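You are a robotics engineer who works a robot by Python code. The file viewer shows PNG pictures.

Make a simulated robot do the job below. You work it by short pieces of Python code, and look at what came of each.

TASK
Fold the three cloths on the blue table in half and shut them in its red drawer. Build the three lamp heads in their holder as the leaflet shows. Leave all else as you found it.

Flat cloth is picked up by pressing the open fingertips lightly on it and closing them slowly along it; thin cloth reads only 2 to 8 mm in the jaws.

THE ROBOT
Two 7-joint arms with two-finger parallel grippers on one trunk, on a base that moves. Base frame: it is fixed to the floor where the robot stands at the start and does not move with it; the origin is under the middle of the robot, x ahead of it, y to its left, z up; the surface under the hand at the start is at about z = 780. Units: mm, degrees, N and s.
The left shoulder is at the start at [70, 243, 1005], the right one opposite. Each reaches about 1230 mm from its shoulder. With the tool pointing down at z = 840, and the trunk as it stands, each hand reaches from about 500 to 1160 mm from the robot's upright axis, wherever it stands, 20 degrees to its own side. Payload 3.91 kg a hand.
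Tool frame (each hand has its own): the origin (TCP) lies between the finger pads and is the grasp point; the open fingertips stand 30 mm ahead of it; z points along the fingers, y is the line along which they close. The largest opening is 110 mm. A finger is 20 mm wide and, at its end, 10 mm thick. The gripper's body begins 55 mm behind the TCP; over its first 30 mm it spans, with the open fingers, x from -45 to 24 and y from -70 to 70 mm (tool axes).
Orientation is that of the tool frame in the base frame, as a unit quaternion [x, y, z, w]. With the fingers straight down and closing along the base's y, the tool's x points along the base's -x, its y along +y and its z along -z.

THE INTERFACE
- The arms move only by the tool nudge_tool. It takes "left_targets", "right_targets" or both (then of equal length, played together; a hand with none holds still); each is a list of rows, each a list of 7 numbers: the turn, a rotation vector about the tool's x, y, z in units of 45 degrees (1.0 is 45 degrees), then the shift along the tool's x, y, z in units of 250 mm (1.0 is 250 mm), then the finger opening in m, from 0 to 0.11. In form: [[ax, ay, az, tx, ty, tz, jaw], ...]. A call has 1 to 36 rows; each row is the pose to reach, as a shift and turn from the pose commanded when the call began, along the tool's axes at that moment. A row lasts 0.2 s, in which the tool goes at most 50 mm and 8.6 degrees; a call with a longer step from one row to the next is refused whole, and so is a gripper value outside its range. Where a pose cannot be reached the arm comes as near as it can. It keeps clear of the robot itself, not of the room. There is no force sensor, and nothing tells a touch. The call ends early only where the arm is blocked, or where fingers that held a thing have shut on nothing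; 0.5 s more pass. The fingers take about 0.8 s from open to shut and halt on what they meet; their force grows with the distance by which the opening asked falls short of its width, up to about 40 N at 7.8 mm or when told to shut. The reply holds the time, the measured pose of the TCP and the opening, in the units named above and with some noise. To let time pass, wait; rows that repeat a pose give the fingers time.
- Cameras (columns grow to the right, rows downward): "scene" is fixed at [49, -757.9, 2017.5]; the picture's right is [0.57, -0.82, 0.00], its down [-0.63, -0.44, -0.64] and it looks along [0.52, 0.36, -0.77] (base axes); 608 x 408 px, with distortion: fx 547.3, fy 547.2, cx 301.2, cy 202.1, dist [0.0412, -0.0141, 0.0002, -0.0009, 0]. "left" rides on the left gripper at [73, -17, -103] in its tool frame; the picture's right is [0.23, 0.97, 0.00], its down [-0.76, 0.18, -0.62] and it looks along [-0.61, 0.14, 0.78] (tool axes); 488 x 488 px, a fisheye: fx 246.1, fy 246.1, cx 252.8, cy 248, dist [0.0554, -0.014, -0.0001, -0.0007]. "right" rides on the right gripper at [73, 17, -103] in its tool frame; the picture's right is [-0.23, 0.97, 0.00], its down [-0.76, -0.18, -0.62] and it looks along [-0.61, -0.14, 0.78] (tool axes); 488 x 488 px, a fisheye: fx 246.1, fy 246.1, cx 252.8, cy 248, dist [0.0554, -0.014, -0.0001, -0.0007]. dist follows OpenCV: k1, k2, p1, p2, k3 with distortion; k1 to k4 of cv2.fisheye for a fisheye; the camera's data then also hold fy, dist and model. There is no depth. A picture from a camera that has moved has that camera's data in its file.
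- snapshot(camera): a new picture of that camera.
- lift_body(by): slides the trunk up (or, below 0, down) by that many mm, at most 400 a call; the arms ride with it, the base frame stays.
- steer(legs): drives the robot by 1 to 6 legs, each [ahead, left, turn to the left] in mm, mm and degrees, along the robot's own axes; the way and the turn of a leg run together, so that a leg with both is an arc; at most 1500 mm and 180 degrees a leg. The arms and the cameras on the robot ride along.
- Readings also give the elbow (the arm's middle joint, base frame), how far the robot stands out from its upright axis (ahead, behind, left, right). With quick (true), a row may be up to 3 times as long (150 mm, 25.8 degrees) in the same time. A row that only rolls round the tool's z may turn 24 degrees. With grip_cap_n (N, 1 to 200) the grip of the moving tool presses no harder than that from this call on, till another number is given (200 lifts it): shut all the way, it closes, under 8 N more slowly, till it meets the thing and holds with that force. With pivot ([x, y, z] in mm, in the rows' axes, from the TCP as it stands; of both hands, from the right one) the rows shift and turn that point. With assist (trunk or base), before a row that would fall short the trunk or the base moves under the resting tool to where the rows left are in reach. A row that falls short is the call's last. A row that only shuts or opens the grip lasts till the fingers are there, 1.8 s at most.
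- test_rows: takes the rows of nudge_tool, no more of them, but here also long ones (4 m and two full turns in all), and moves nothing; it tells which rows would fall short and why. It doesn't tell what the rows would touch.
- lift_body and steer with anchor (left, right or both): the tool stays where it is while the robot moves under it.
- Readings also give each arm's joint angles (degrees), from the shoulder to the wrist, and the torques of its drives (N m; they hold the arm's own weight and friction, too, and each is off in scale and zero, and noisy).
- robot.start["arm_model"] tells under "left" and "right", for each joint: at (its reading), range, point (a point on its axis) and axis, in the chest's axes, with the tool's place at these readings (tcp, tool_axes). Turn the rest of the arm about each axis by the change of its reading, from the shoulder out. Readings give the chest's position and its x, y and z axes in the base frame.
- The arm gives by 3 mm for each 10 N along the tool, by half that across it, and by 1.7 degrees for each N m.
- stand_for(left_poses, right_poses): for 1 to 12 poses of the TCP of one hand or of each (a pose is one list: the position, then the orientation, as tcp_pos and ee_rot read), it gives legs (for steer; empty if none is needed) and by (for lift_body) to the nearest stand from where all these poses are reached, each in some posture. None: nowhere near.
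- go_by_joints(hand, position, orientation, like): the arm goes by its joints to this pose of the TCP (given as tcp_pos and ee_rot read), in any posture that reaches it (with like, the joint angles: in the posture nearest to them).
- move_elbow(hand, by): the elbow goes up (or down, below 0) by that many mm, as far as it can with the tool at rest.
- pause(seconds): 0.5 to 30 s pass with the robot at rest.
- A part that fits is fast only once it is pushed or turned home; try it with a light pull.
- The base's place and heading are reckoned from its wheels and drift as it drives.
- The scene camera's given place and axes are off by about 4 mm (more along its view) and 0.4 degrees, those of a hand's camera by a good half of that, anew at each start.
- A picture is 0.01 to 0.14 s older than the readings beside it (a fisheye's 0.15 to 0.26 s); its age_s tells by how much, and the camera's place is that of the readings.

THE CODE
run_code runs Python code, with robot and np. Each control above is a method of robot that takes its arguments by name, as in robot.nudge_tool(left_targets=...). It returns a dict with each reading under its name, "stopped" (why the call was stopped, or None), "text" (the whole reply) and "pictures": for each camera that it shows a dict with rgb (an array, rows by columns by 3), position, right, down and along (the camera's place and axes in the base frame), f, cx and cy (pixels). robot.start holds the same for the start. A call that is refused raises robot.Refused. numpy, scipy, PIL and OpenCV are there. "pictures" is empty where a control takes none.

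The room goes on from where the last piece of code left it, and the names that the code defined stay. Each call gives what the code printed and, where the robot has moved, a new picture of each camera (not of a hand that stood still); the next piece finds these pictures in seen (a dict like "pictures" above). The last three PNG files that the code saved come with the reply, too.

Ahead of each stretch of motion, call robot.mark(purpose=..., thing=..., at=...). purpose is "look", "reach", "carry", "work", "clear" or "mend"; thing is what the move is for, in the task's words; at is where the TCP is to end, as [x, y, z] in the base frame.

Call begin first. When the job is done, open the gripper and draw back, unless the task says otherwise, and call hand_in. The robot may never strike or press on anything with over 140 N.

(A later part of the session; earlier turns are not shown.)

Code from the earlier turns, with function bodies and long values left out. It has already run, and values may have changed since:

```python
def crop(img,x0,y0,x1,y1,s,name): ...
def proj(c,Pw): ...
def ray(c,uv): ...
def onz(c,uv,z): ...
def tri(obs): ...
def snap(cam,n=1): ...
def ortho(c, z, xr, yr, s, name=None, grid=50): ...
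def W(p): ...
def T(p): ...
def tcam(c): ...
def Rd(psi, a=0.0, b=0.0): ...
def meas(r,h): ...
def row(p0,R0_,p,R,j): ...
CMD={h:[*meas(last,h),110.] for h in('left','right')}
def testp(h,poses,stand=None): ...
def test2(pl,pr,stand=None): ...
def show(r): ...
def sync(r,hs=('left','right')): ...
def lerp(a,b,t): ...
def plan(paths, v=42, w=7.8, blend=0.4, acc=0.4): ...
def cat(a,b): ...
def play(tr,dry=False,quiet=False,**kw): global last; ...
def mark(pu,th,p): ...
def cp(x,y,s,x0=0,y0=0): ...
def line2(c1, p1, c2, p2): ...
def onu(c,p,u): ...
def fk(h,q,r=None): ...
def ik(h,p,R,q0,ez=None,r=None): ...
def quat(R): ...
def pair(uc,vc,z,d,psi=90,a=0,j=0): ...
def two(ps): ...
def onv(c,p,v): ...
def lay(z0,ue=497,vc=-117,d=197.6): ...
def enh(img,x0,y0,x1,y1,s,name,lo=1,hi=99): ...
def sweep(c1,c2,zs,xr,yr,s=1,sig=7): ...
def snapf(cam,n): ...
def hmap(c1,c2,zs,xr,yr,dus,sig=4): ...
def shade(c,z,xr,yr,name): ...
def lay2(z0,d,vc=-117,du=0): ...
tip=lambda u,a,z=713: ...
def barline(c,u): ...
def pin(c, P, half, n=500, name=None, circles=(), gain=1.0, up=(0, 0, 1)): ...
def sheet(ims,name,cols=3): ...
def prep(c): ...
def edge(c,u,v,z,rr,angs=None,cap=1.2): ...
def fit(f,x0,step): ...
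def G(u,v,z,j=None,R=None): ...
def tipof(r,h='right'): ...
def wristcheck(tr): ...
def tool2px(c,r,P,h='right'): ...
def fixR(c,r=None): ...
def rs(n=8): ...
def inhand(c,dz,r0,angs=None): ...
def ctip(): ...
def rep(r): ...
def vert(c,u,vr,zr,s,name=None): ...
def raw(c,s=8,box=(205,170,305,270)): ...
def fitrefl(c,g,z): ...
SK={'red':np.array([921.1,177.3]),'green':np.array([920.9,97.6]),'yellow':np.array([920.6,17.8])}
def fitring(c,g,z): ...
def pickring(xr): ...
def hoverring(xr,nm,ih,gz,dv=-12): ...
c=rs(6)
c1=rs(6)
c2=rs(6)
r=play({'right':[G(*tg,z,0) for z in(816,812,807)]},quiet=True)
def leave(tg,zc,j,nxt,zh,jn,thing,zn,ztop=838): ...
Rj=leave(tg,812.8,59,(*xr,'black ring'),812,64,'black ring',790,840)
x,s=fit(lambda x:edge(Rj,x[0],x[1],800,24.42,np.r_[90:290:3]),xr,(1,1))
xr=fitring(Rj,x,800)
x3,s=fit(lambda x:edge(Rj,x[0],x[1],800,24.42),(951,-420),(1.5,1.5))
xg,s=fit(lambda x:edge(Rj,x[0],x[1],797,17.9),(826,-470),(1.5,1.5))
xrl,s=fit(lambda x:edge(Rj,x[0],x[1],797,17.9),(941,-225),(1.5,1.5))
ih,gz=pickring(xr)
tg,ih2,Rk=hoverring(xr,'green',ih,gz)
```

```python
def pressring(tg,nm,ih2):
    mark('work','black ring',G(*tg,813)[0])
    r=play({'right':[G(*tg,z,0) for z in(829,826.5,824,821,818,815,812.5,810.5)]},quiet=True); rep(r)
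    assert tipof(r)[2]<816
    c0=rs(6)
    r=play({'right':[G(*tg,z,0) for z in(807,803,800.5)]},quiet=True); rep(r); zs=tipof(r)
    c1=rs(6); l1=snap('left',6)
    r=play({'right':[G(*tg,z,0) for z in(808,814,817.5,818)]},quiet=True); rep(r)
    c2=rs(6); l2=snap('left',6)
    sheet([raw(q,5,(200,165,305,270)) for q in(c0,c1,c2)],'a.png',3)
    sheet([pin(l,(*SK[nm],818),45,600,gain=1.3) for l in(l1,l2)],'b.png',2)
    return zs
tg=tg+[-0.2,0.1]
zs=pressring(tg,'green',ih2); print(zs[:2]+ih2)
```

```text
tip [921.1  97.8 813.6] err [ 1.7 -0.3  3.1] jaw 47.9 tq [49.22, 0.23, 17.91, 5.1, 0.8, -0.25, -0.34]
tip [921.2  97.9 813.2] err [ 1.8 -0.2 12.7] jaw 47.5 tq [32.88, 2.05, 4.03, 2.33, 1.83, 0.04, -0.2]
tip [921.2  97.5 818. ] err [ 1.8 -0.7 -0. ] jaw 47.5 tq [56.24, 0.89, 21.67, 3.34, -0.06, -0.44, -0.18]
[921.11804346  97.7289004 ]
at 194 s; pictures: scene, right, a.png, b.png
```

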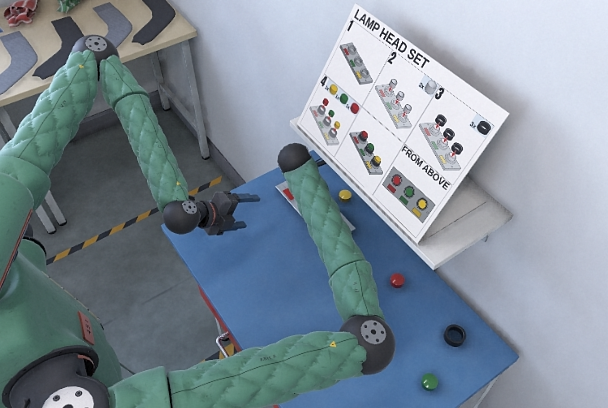

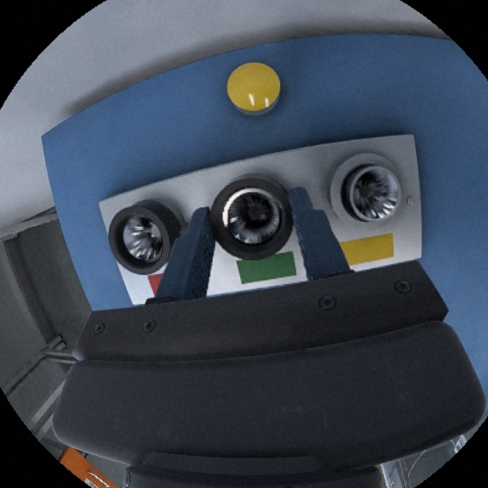

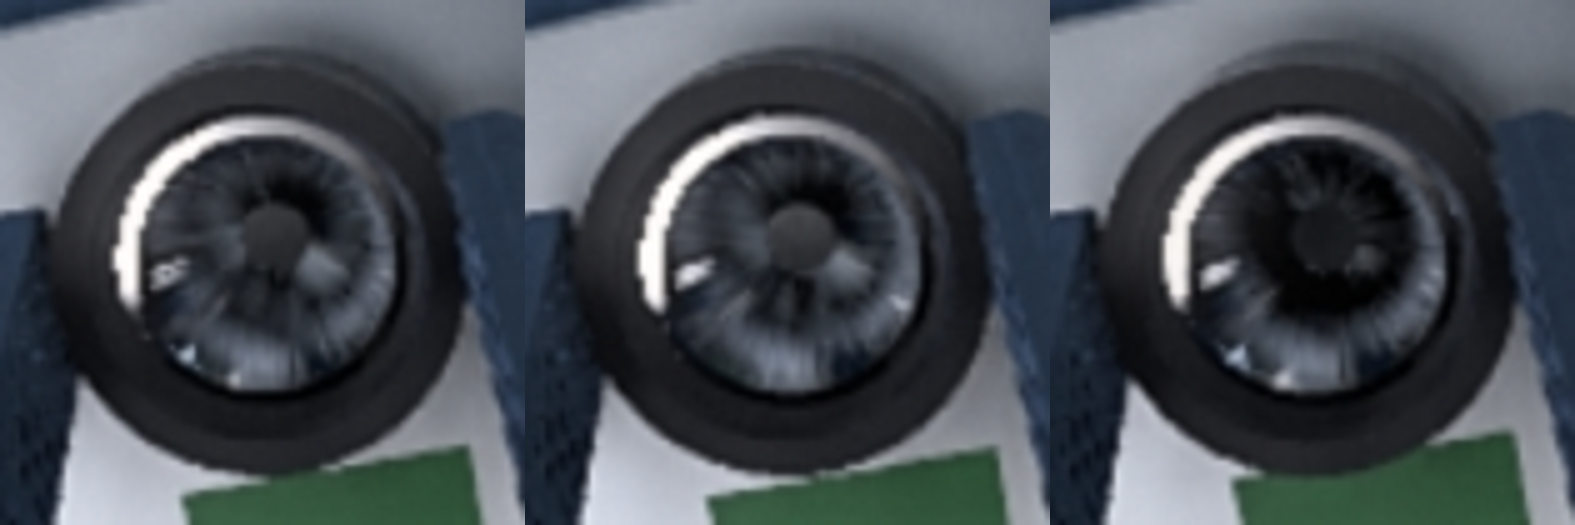

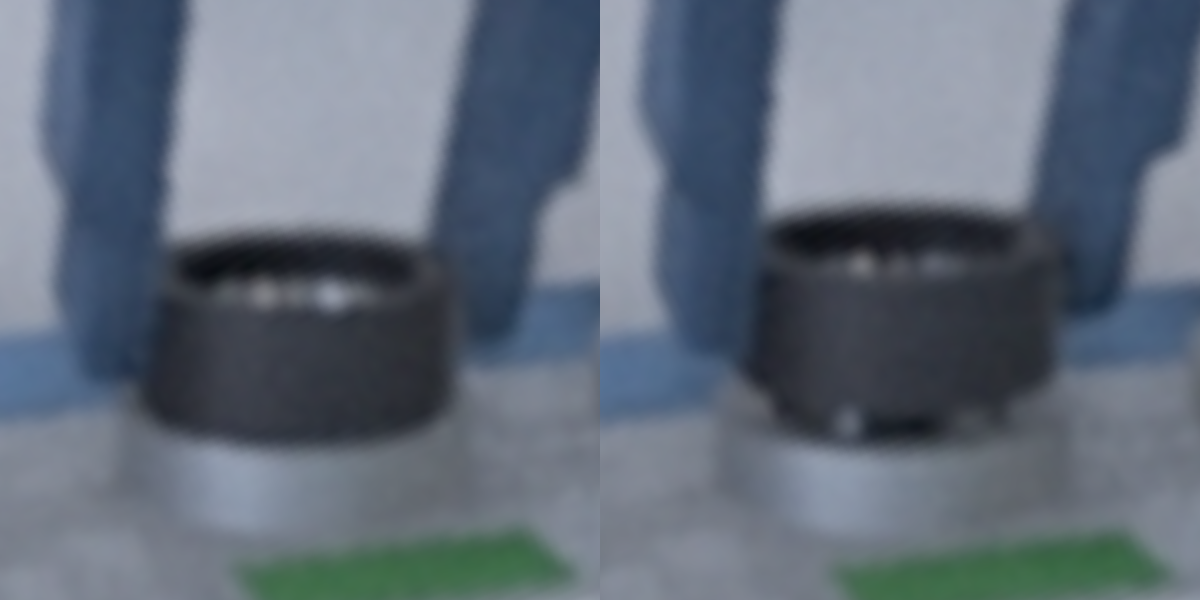

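```python
SK['green']=np.array([921.0,97.6])
mark('work','black ring',G(*tg,813)[0])
r=play({'right':[G(*tg,z,0) for z in(816,812,807.5)]},quiet=True); rep(r)
xr=np.array([952.5,-418.])
Rj=leave(tg,813.1,59,(*xr,'black ring'),812,64,'black ring',790,840)
x,s=fit(lambda x:edge(Rj,x[0],x[1],800,24.42,np.r_[90:290:3]),xr,(1,1)); xr=fitring(Rj,x,800); print(x,xr)
pin(Rj,(*xr,800),35,500,'b.png',gain=2,circles=[(*xr,800,24.42)]);
assert np.linalg.norm(xr-x)<0.6 and np.linalg.norm(xr-[952.5,-418])<4
ih,gz=pickring(xr)
tg,ih2,Rk=hoverring(xr,'yellow',ih,gz)
```

```text
tip [921.   98.  812.9] err [ 1.6 -0.1  5.4] jaw 47.5 tq [45.21, 2.68, 13.64, 3.2, 0.35, 0.02, -0.26]
wrist 17.9
tip [ 952.5 -417.8  811.1] err [ 0.6  0.2 -0.9] jaw 64.6 tq [41.25, 7.97, 20.9, 3.4, -0.26, -0.31, 0.01]
[ 953.12421995 -416.7024277 ] [ 953.05459404 -416.63434999]
tip [ 953.4 -417.   789.3] err [ 1.  -0.4 -0.7] jaw 47.5 tq [41.84, 9.01, 21.19, 5.3, 0.0, -0.53, -0.26]
in hand [ 0.07217484 -0.29605331]
16.7
tip [920.7  16.9 830.4] err [ 1.6 -0.8 -0.6] jaw 47.5 tq [51.23, 2.01, 21.32, 4.57, -0.24, -0.55, -0.3]
ring at [920.72739619  16.6349387 ] socket [920.57149762  16.91917419]
at 208 s; pictures: scene, right, b.png, a.png
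```

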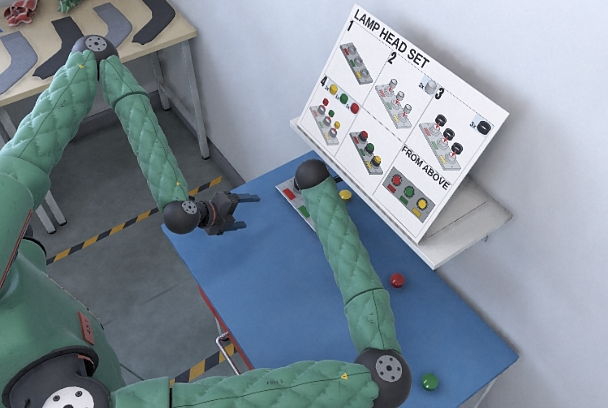

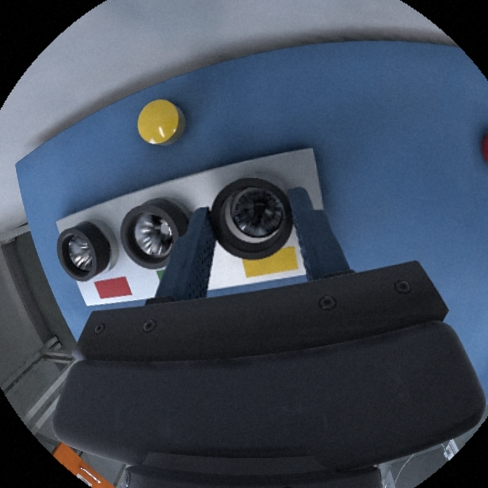

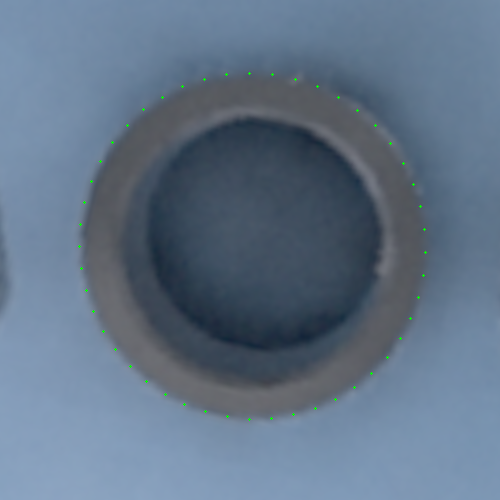

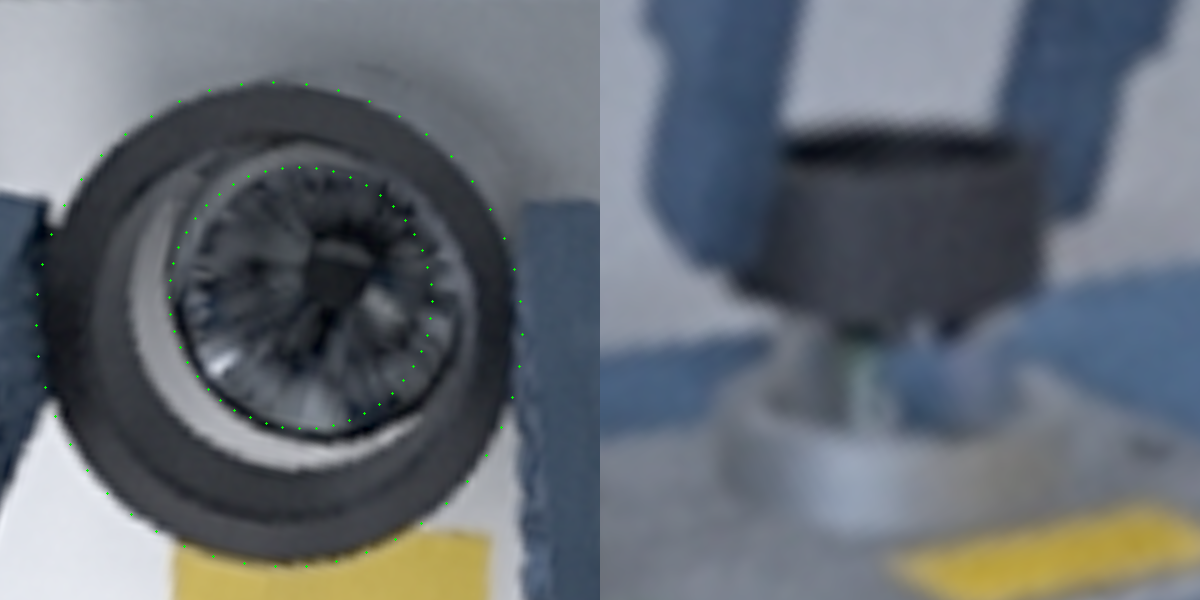

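```python
Rk=rs(16)
x,s=fit(lambda x:edge(Rk,x[0],x[1],816.5,17.88,np.r_[100:215:3])+edge(Rk,x[0],x[1],816.5,15.4,np.r_[-70:80:3]),(920.6,15.3),(.4,.4)); print('reflector',x)
xg2,s=fit(lambda x:edge(Rk,x[0],x[1],823.3,24.42,np.r_[0:200:3]),(921,97),(.5,.5)); print('green ring',xg2)
t=Rk['tip']; xr2,s=fit(lambda x:edge(Rk,x[0],x[1],x[2],24.42,np.r_[-60:61:3,120:241:3]),(*(t[:2]+ih2),t[2]+10),(.3,.3,.5)); print('ring',xr2,t)
pin(Rk,(*SK['yellow'],816.5),35,900,'a.png',gain=1.5,circles=[(*x,816.5,15.4),(*x,816.5,17.88),(xr2[0],xr2[1],xr2[2]-20,18.3)]);
```

```text
reflector [921.14709578  14.76025271]
green ring [921.36678031  95.46019109]
ring [920.54112031  16.81026455 839.85310406] [920.69526523  16.91556662 830.43382313]
at 208 s; pictures: a.png
```

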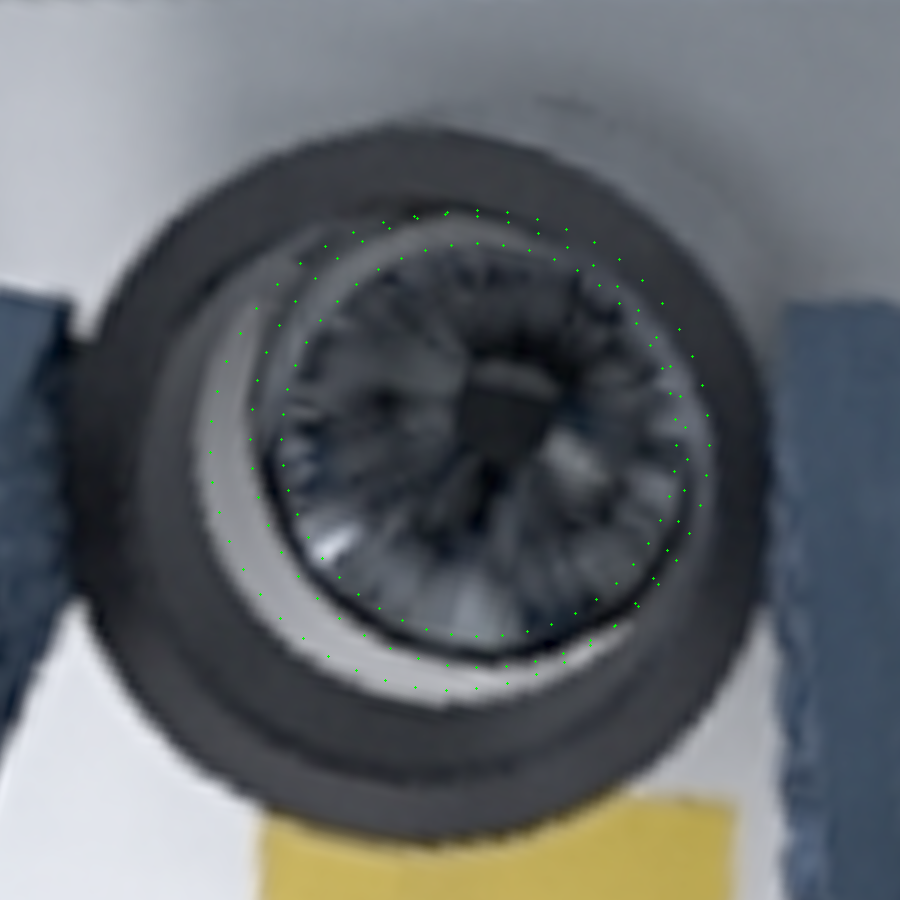

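```python
r=robot.pause(seconds=0.5); last=r; rep(r); print(r['robot x, y, heading'])
Rk=rs(12)
x,s=fit(lambda x:edge(Rk,x[0],x[1],816.5,17.88,np.r_[100:215:3])+edge(Rk,x[0],x[1],816.5,15.4,np.r_[-70:80:3]),(920.8,15.8),(.6,.6)); print('reflector',x)
xg2,s=fit(lambda x:edge(Rk,x[0],x[1],823.3,24.42,np.r_[0:200:3]),(921,97),(.5,.5)); print('green ring',xg2)
pin(Rk,(*SK['yellow'],816.5),35,700,'a.png',gain=1.5,circles=[(*x,816.5,15.4),(*x,816.5,17.88)]);
```

```text
tip [920.6  17.2 830.4] err [ 1.5 -0.5 -0.6] jaw 47.5 tq [52.63, 1.86, 20.51, 4.16, -0.27, -0.4, -0.05]
[81.4, -35.5, -20.0]
reflector [920.9292746   17.34645746]
green ring [920.92112288  98.51482879]
at 208 s; pictures: scene, a.png
```

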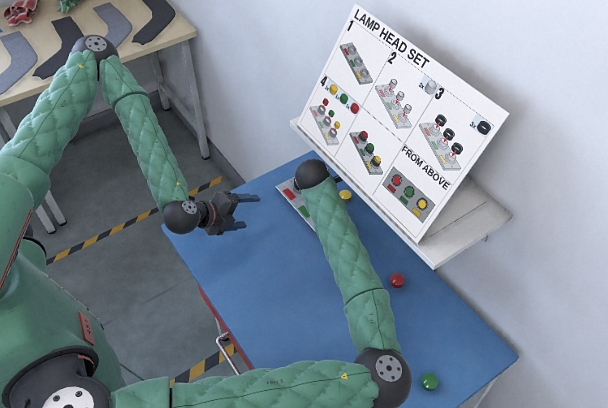

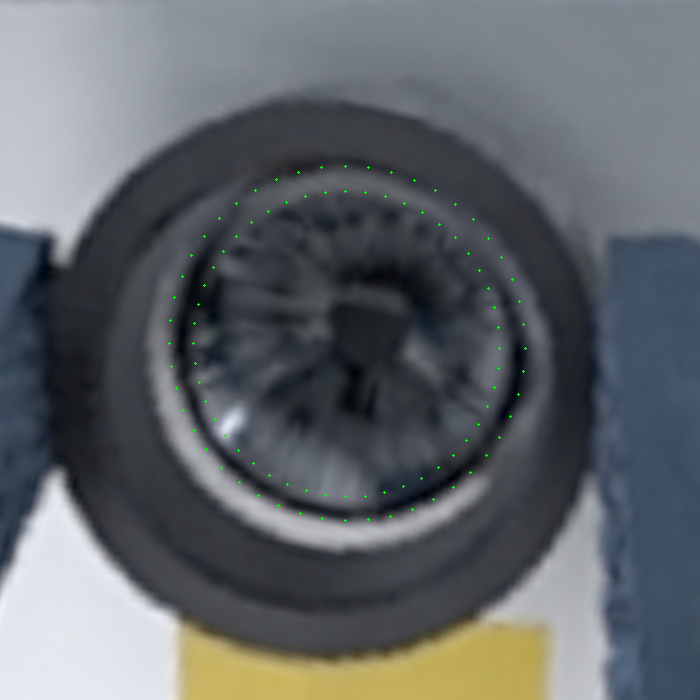

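```python
zs=pressring(tg,'yellow',ih2); print(zs[:2]+ih2)
```

```text
tip [920.3  17.2 813.3] err [ 1.2 -0.6  2.8] jaw 47.5 tq [47.64, 0.54, 15.99, 3.7, 0.08, -0.49, -0.18]
tip [920.4  17.1 813.1] err [ 1.3 -0.6 12.6] jaw 47.5 tq [31.4, 0.83, 4.11, 1.56, 2.08, 0.06, -0.21]
tip [920.5  17.1 818.1] err [ 1.4 -0.6  0.1] jaw 47.5 tq [53.98, 2.84, 22.61, 4.82, -0.44, -0.12, -0.01]
[920.47008818  16.8254479 ]
at 212 s; pictures: scene, right, a.png, b.png
```

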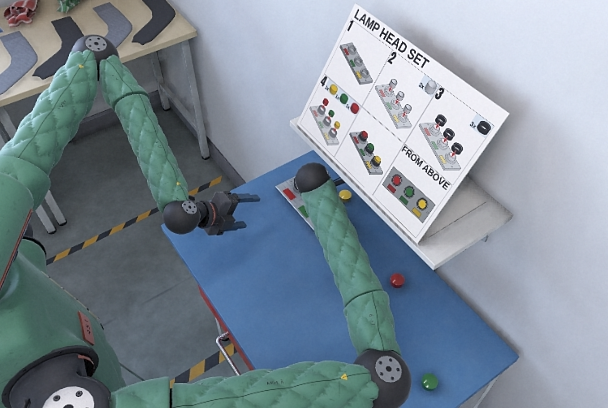

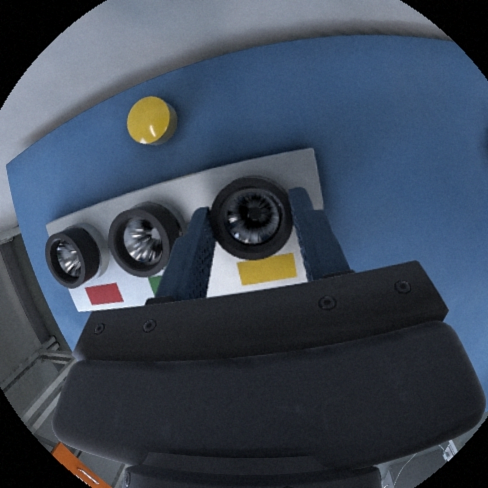

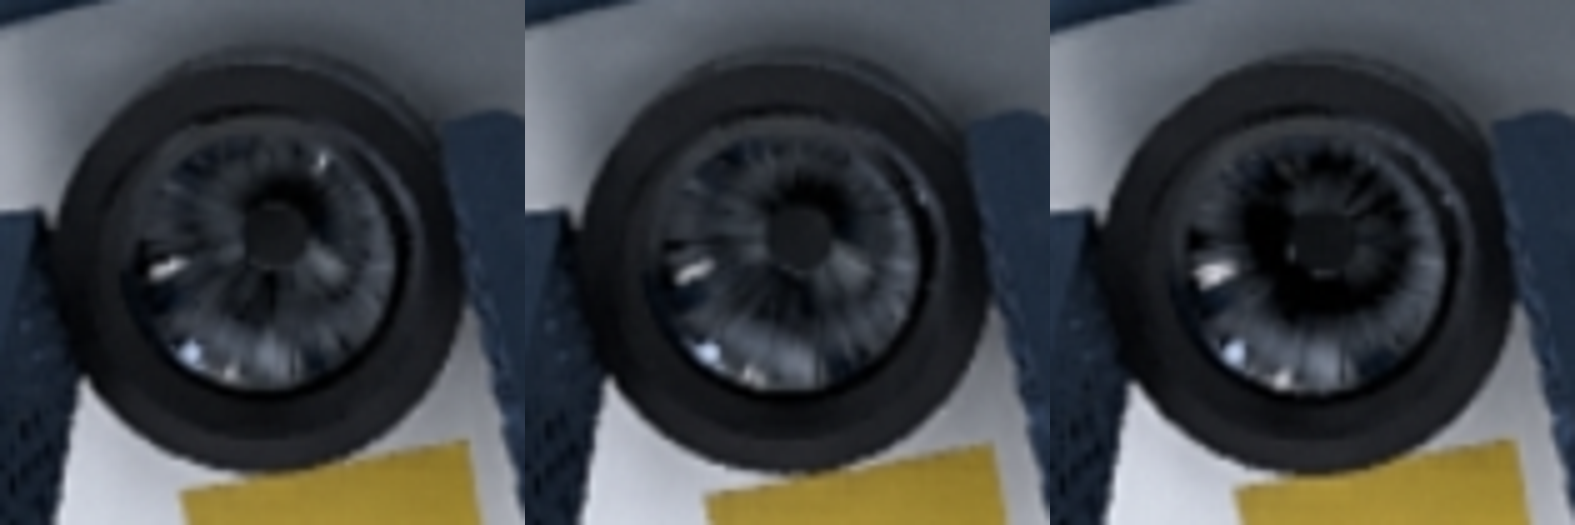

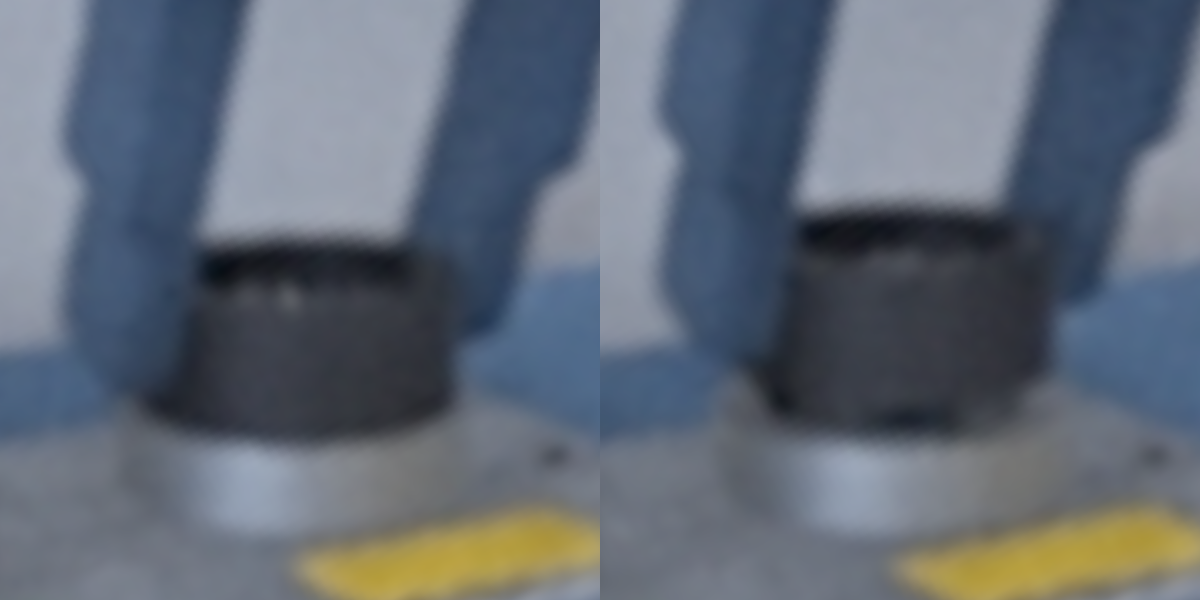

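```python
SK['yellow']=np.array([920.6,17.0])
mark('work','black ring',G(*tg,813)[0])
r=play({'right':[G(*tg,z,0) for z in(816,812,807.5)]},quiet=True); rep(r)
xl=np.array([1006,80.3])
mark('clear','black ring',G(*tg,835)[0])
play({'right':[G(*tg,812.4,0),G(*tg,813.1,59)]},quiet=True)
mark('reach','yellow lens',G(*xl,792)[0])
tr=plan({'right':[G(*tg,836,59),G(xl[0]-1.4,xl[1]+.5,834,56),G(xl[0]-1.4,xl[1]+.5,812,54)]},v=[12,28,6],blend=[0.15,0.3,0])
print('wrist',wristcheck(tr)); play(tr,dry=True); r=play(tr); 
Rl=rs(10)
x,s=fit(lambda x:edge(Rl,x[0],x[1],796.5,x[2],np.r_[80:200:3,200:250:3]),(*xl,17.9),(.7,.7,.3)); print(x,Rl['tip'])
pin(Rl,(*xl,797),30,700,'a.png',circles=[(x[0],x[1],796.5,x[2]),(x[0],x[1],781,x[2])]);
```

```text
tip [920.7  17.4 812.8] err [ 1.6 -0.4  5.3] jaw 47.5 tq [42.65, 2.81, 11.76, 4.01, 0.68, 0.15, -0.3]
wrist 20.2
rows 12 every row is in reach
rows 12
stopped: None clock 216.3 base [81.4, -35.5, -20.0] chest z 1085.4
left [699.3 137.6 874.6] err [ 0.6  1.2 -0.7] rot 0.11 jaw 82.5 q [100.9, 46.2, -118.4, 143.3, 19.6, -86.4, 19.0] elb [ 550.  608. 1144.] tq [35.95, -4.19, 13.38, 3.56, -0.71, -0.53, 0.3]
right [998.1  79.9 839.3] err [ 1.8 -0.9 -0.5] rot 0.18 jaw 55.5 q [80.2, 16.6, -82.5, 83.4, -120.6, 84.3, 66.7] elb [ 681. -363. 1001.] tq [58.45, -0.47, 20.13, 5.65, -0.33, -0.51, -0.33]
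[1007.25627411   78.97304464   17.98469426] [1006.4485373    79.84731404  811.51346776]
at 216 s; pictures: scene, right, a.png
```

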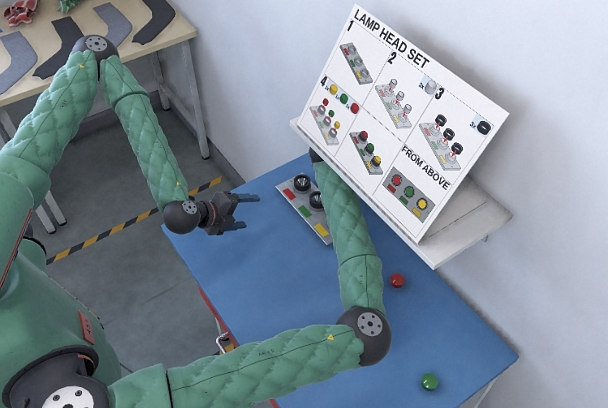

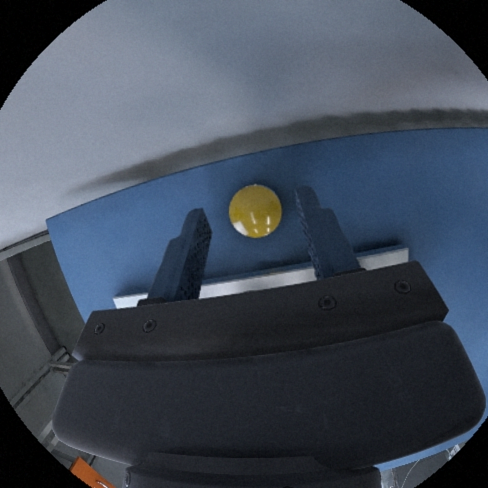

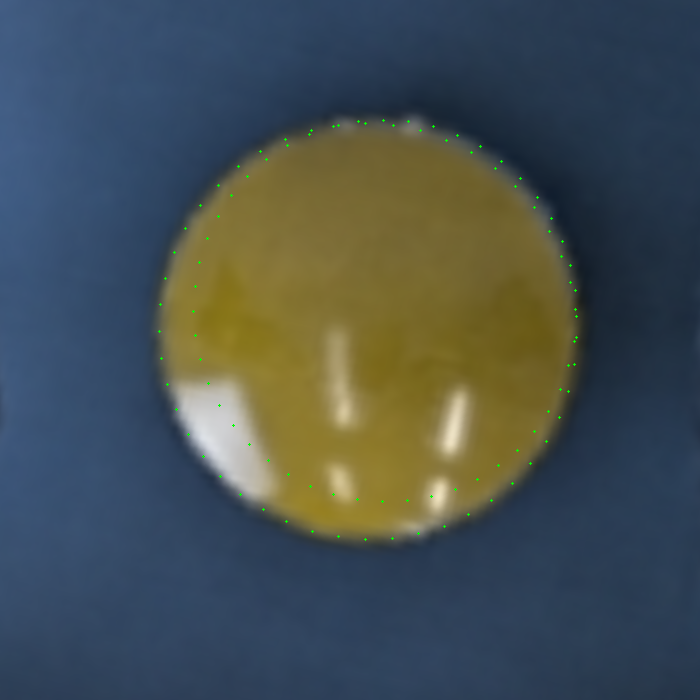

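```python
def fitlens(c,g,z):
    a=np.r_[-45:61:3,110:236:3]; best=None
    for du in(-.8,0,.8):
        for dv in(-.8,0,.8):
            x,s=fit(lambda x:edge(c,x[0],x[1],z,18.0,a),(g[0]+du,g[1]+dv),(.3,.3))
            if best is None or s>best[1]: best=(x,s)
    return best[0]
def picklens(xl,e):
    q=np.array(xl)-e[:2]
    play(plan({'right':[G(*q,803,50),G(*q,791.9-e[2],47)]},v=9),quiet=True)
    r=play({'right':[G(*q,791.9-e[2],0)]},quiet=True,grip_cap_n=35); rep(r)
    c=rs(8); t=c['tip']; ih=fitlens(c,t[:2],796.5)-t[:2]; print('in hand',ih); return q,ih,t[2]
def hoverlens(q,nm,ih,gz,off,via=()):
    tg=SK[nm]-ih-[1.5,-0.5]
    mark('carry',nm+' lens',G(*tg,828)[0])
    wp=[G(*q,843)]+[G(*v_) for v_ in via]+[G(*(tg+off),843),G(*tg,838.5)]
    n=len(wp); tr=plan({'right':wp},v=[18]+[36]*(n-2)+[4],blend=[0.15]+[0.4]*(n-3)+[0.15,0]); print('wrist',wristcheck(tr))
    r=play(tr,quiet=True); rep(r)
    c=rs(8); t=c['tip']; ih2=fitlens(c,t[:2]+ih,t[2]+796.5-gz)-t[:2]; print('lens at',t[:2]+ih2,'socket',SK[nm])
    l=snap('left',6)
    sheet([pin(c,(*SK[nm],823.3),35,600,gain=1.5,circles=[(*SK[nm],823.3,24.42),(*(t[:2]+ih2),t[2]+796.5-gz,18)]),pin(l,(*SK[nm],825),45,600,gain=1.3)],'a.png',2)
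    return tg,ih2,c
q,ih,gz=picklens((1007.2,79.4),Rl['tip']-ctip())
tg,ih2,Rk=hoverlens(q,'yellow',ih,gz,np.array([8,6]))
```

```text
tip [1007.7   79.8  791.9] err [ 2.3 -0.5 -0.5] jaw 34.6 tq [58.57, 0.05, 21.89, 4.56, -0.21, -0.44, -0.06]
in hand [ 0.16513247 -0.04350512]
wrist 12.1
tip [920.4  17.1 838.3] err [ 1.5 -0.4 -0.2] jaw 34.6 tq [53.82, 0.85, 21.76, 4.13, -0.23, -0.19, -0.24]
lens at [920.61790761  17.37546446] socket [920.6  17. ]
at 221 s; pictures: scene, right, a.png
```

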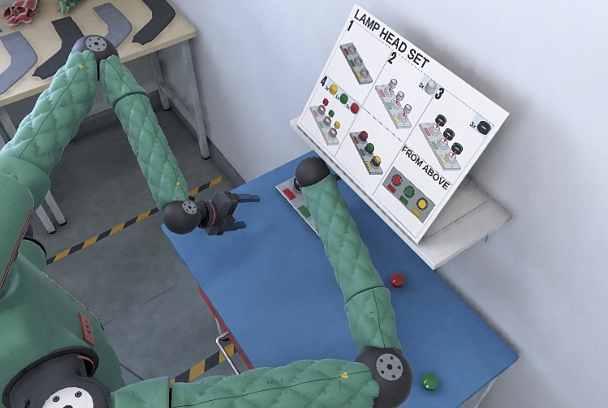

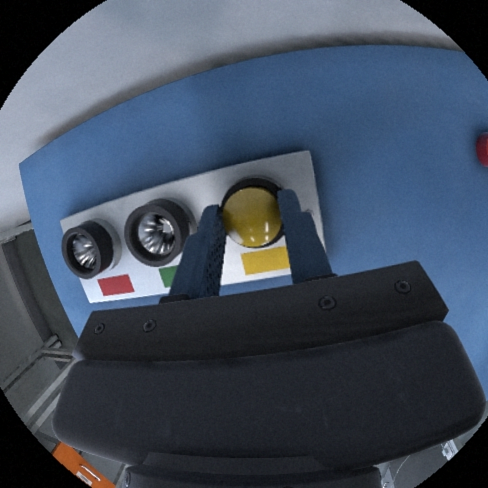

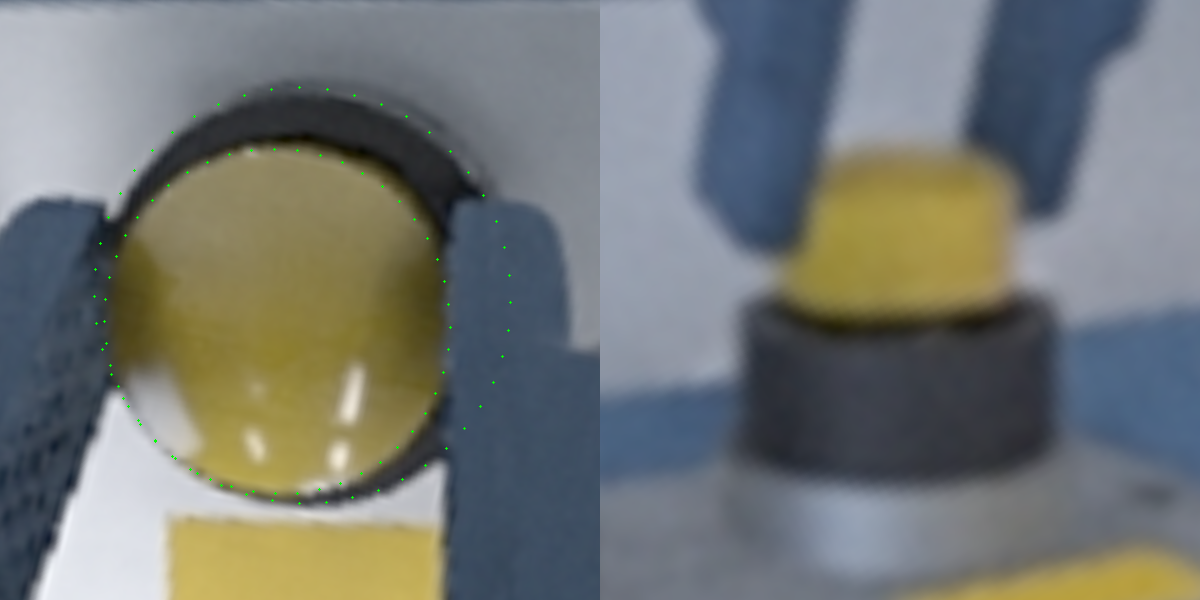

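```python
def lenspose(c,ih2,dz):
    t=c['tip']; x,s=fit(lambda x:edge(c,x[0],x[1],x[2],18.0,np.r_[-45:61:3,110:236:3]),(*(t[:2]+ih2),t[2]+dz),(.3,.3,.5)); return (x-t).round(2)
tg=tg+[-0.2,-0.1]
mark('work','yellow lens',G(*tg,828)[0])
r=play({'right':[G(*tg,z,0) for z in(837,835,833,831,829,827,825.5)]},quiet=True); rep(r)
c0=rs(6); l0=snap('left',6); print(lenspose(Rk,ih2,4.6),lenspose(c0,ih2,4.6))
r=play({'right':[G(*tg,z,0) for z in(822,819,817)]},quiet=True); rep(r)
c1=rs(6); l1=snap('left',6); print(lenspose(c1,ih2,4.6))
sheet([pin(l,(*SK['yellow'],825),45,600,gain=1.3) for l in(l0,l1)],'b.png',2)
```

```text
tip [920.7  17.3 828.3] err [ 2.  -0.2  2.8] jaw 34.6 tq [47.69, 2.5, 16.32, 3.06, 0.27, -0.48, 0.14]
[ 0.59 -0.31  7.82] [ 0.66 -0.4   7.05]
tip [920.6  17.3 827.8] err [ 1.9 -0.2 10.8] jaw 34.6 tq [35.15, 2.6, 6.53, 1.2, 1.62, 0.26, -0.08]
[ 0.46 -0.33  6.83]
at 224 s; pictures: scene, right, b.png
```

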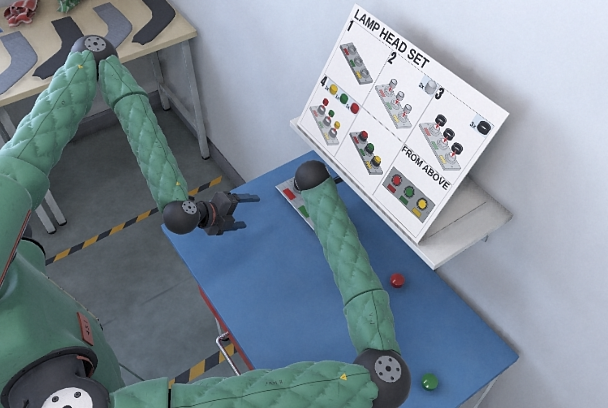

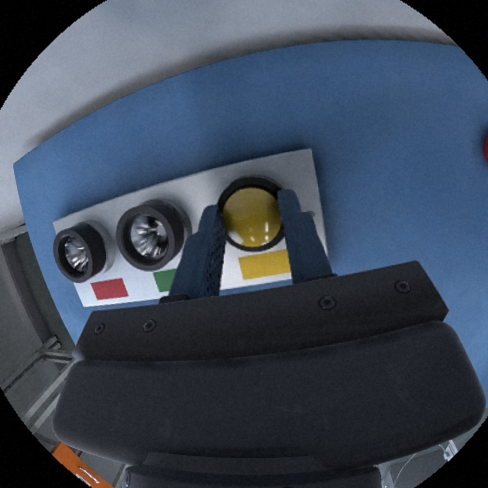

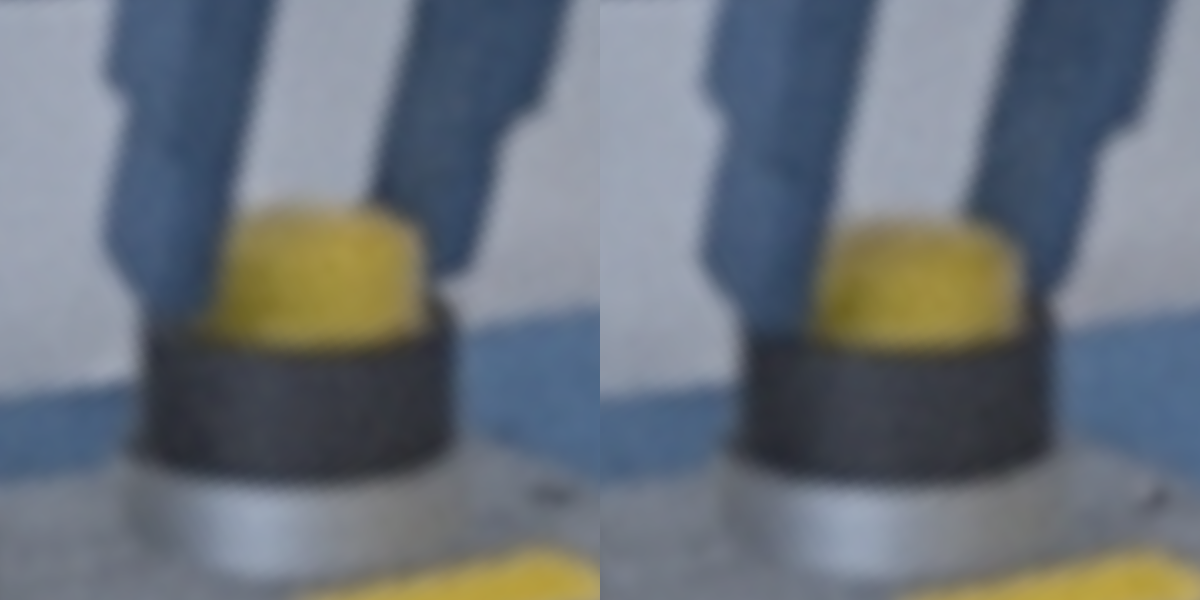

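```python
r=play({'right':[G(*tg,z,0) for z in(824,830,833,833.5)]},quiet=True); rep(r)
c2=rs(6); l2=snap('left',8)
sheet([raw(q_,5,(200,165,305,270)) for q_ in(c1,c2)],'a.png',2)
sheet([pin(l,(*SK['yellow'],825),45,600,gain=1.3) for l in(l1,l2)],'b.png',2)
```

```text
tip [920.7  17.3 833.1] err [ 1.9 -0.2 -0.4] jaw 34.6 tq [54.5, 2.28, 21.1, 4.69, -0.37, -0.39, -0.08]
at 225 s; pictures: scene, right, a.png, b.png
```

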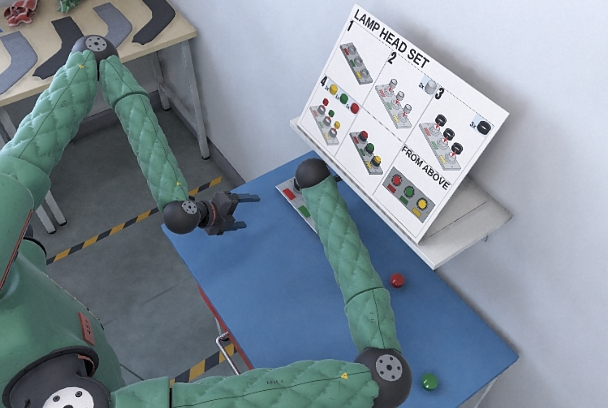

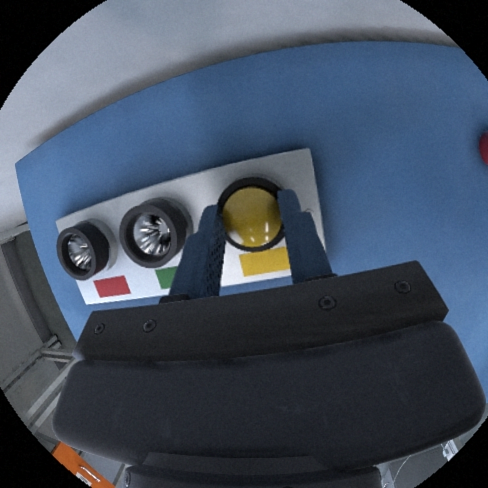

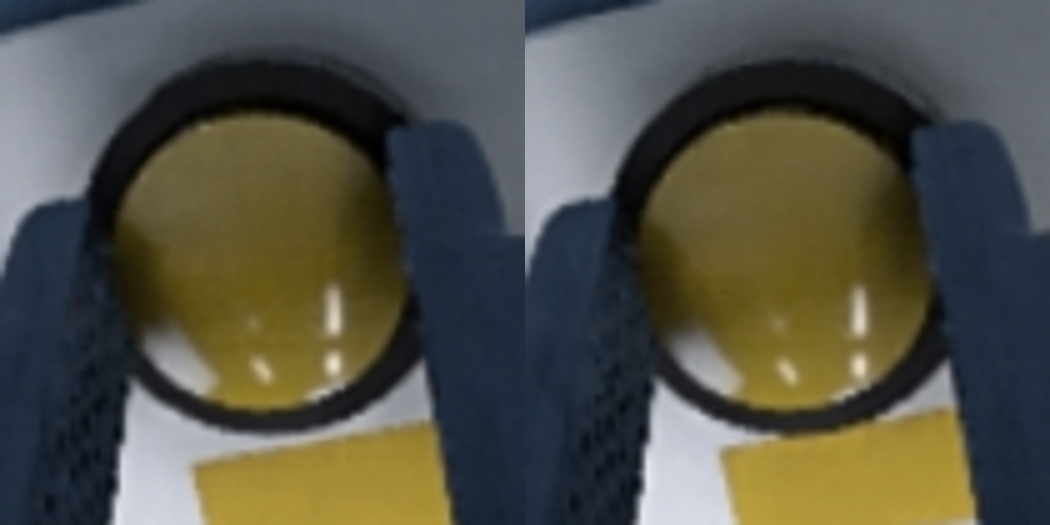

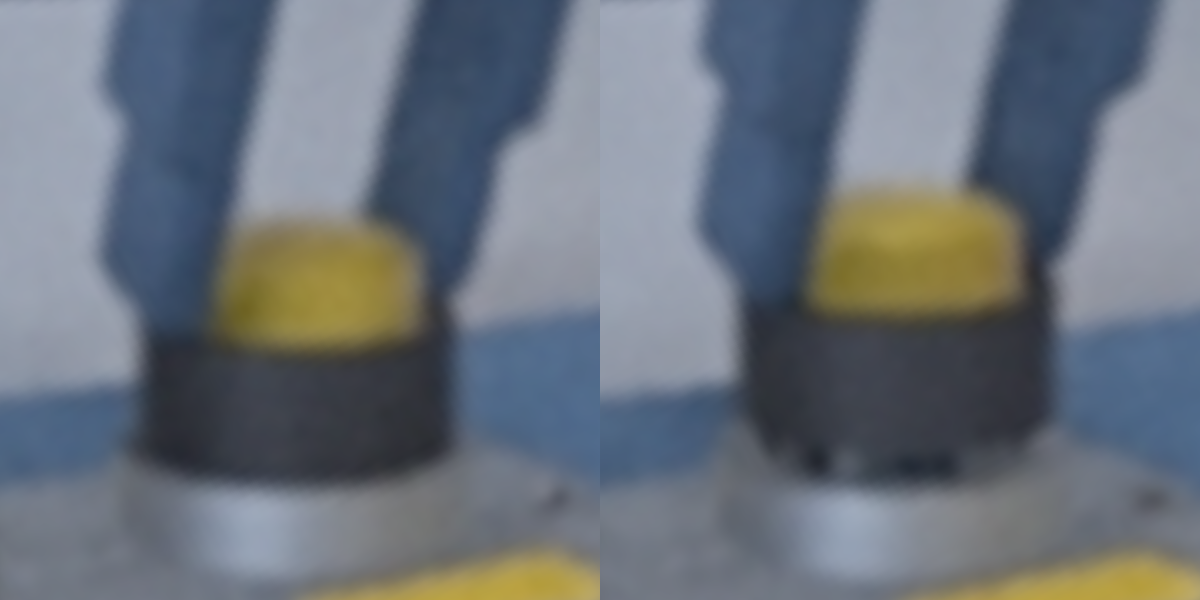

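```python
s=robot.snapshot(camera='right'); print(s['text'][:300])
print('cmd tip',ctip().round(1),'jaw',CMD['right'][2],'last',tipof(last).round(1),last['clock'],'tg',tg,SK)
print(T(s['pictures']['right']['position']).round(1), tcam(c2)['position'].round(1))
pin(snap('left',4),(*SK['yellow'],825),45,500,'a.png',gain=1.3);
```

```text
taken
cmd tip [918.7  17.4 833.5] jaw 0 last [920.7  17.3 833.1] 224.9 tg [918.73486753  17.44350512] {'red': array([921. , 177.2]), 'green': array([921. ,  97.6]), 'yellow': array([920.6,  17. ])}
[9.430e+02 8.000e-01 9.834e+02] [943.   -1.1 983.4]
at 225 s; pictures: a.png
```

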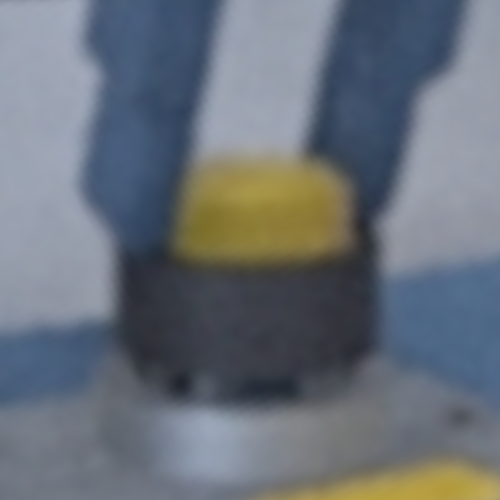

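```python
mark('work','yellow lens',G(*tg,828)[0])
r=play({'right':[G(*tg,z,0) for z in(831,827,822.5)]},quiet=True); rep(r)
def leavelens(tg,zc,nm,nxt,nname):
    mark('clear',nm+' lens',G(*tg,848)[0])
    play({'right':[G(*tg,zc-0.7,0),G(*tg,zc+0.2,46)]},quiet=True)
    mark('reach',nname+' lens',G(*nxt,792)[0])
    tr=plan({'right':[G(*tg,849,48),G(tg[0]*.5+nxt[0]*.5,tg[1]*.5+nxt[1]*.5,848,52),G(nxt[0]-0.7,nxt[1],832,54),G(nxt[0]-0.7,nxt[1],812,54)]},v=[12,42,40,7],blend=[0.12,0.4,0.2,0])
    print('wrist',wristcheck(tr)); 
    for q_ in tr['right'][:8]: print((q_[0]+30*q_[1][:,2]-[3,0,0]).round(),end=' ')
    assert wristcheck(tr)>10
    r=play(tr,quiet=True); rep(r); return rs(10)
xl=np.array([941.5,-224.])
Rl=leavelens(tg,827.9,'yellow',xl,'red')
x,s=fit(lambda x:edge(Rl,x[0],x[1],796.5,18.0,np.r_[80:250:3]),xl,(.9,.9)); print(x,Rl['tip'])
sheet([pin(Rl,(*xl,797),30,600,circles=[(x[0],x[1],796.5,18)]),pin(snap('left',8),(*SK['yellow'],820),45,600,gain=1.3)],'a.png',2)
```

```text
tip [920.2  17.5 827.8] err [1.5 0.1 5.3] jaw 34.6 tq [44.7, 2.06, 14.11, 4.9, 0.77, 0.06, -0.29]
wrist 16.4
[919.  17. 830.] [919.  17. 838.] [919.  14. 848.] [923. -25. 849.] [927. -67. 848.] [ 930. -108.  846.] [ 934. -147.  842.] [ 938. -187.  837.] tip [ 942.  -223.7  811.9] err [ 1.2  0.3 -0.1] jaw 53.6 tq [47.57, 5.76, 21.52, 4.25, -0.19, -0.37, -0.07]
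[ 941.3706082  -222.93100629] [ 941.95440853 -223.7191786   811.85375824]
at 230 s; pictures: scene, right, a.png
```

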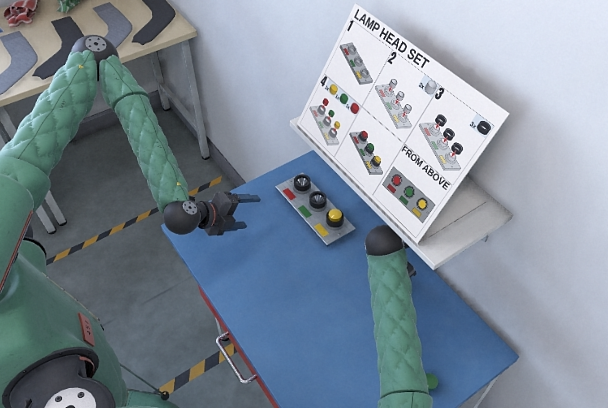

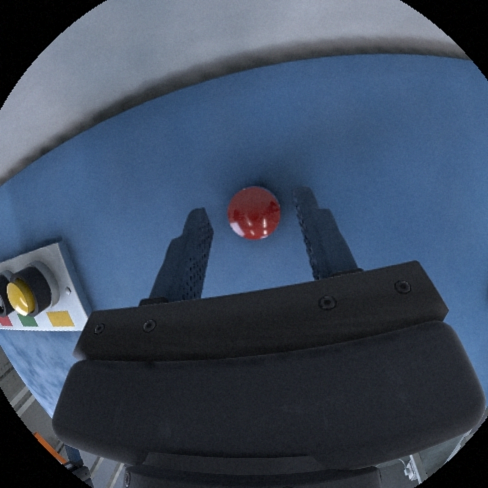

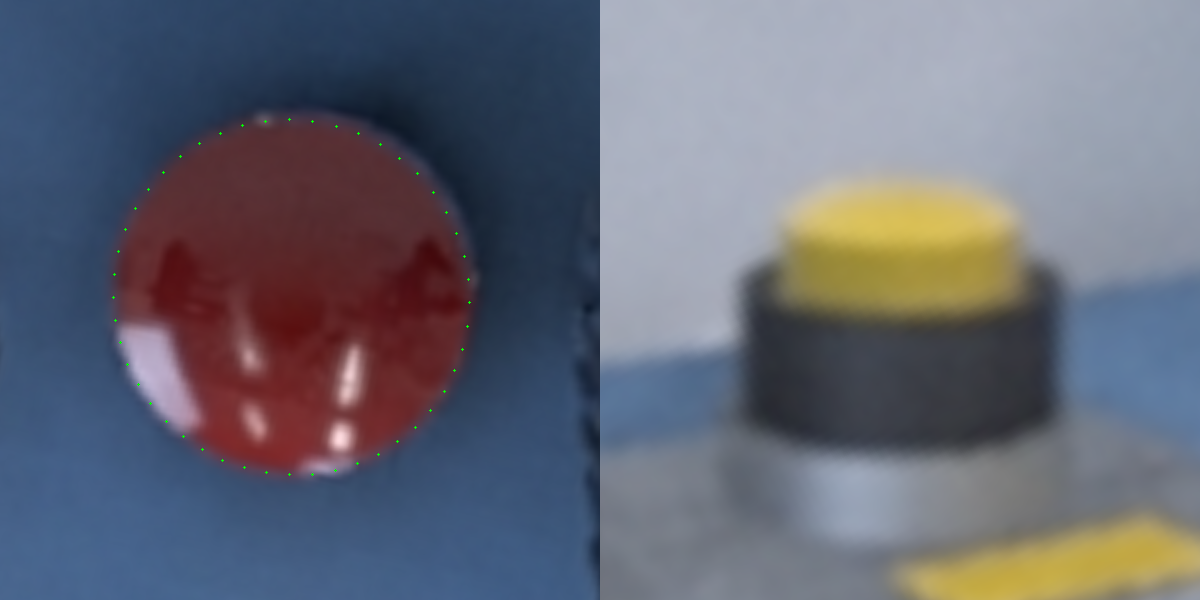

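```python
q,ih,gz=picklens((941.4,-223.2),Rl['tip']-ctip())
tg,ih2,Rk=hoverlens(q,'red',ih,gz,np.array([-6,-9]),via=[(862,-45,843),(864,85,843)])
```

```text
tip [ 941.2 -223.5  791.9] err [ 0.9 -0.  -0.1] jaw 34.2 tq [47.71, 5.02, 20.84, 4.96, 0.01, -0.3, -0.26]
in hand [-0.0419445   0.01060524]
wrist 22.0
tip [921.2 177.7 838.3] err [ 1.7 -0.  -0.2] jaw 34.2 tq [56.55, 0.35, 20.13, 4.76, -0.34, -0.32, -0.32]
lens at [921.19831652 177.62944839] socket [921.  177.2]
at 237 s; pictures: scene, right, a.png
```

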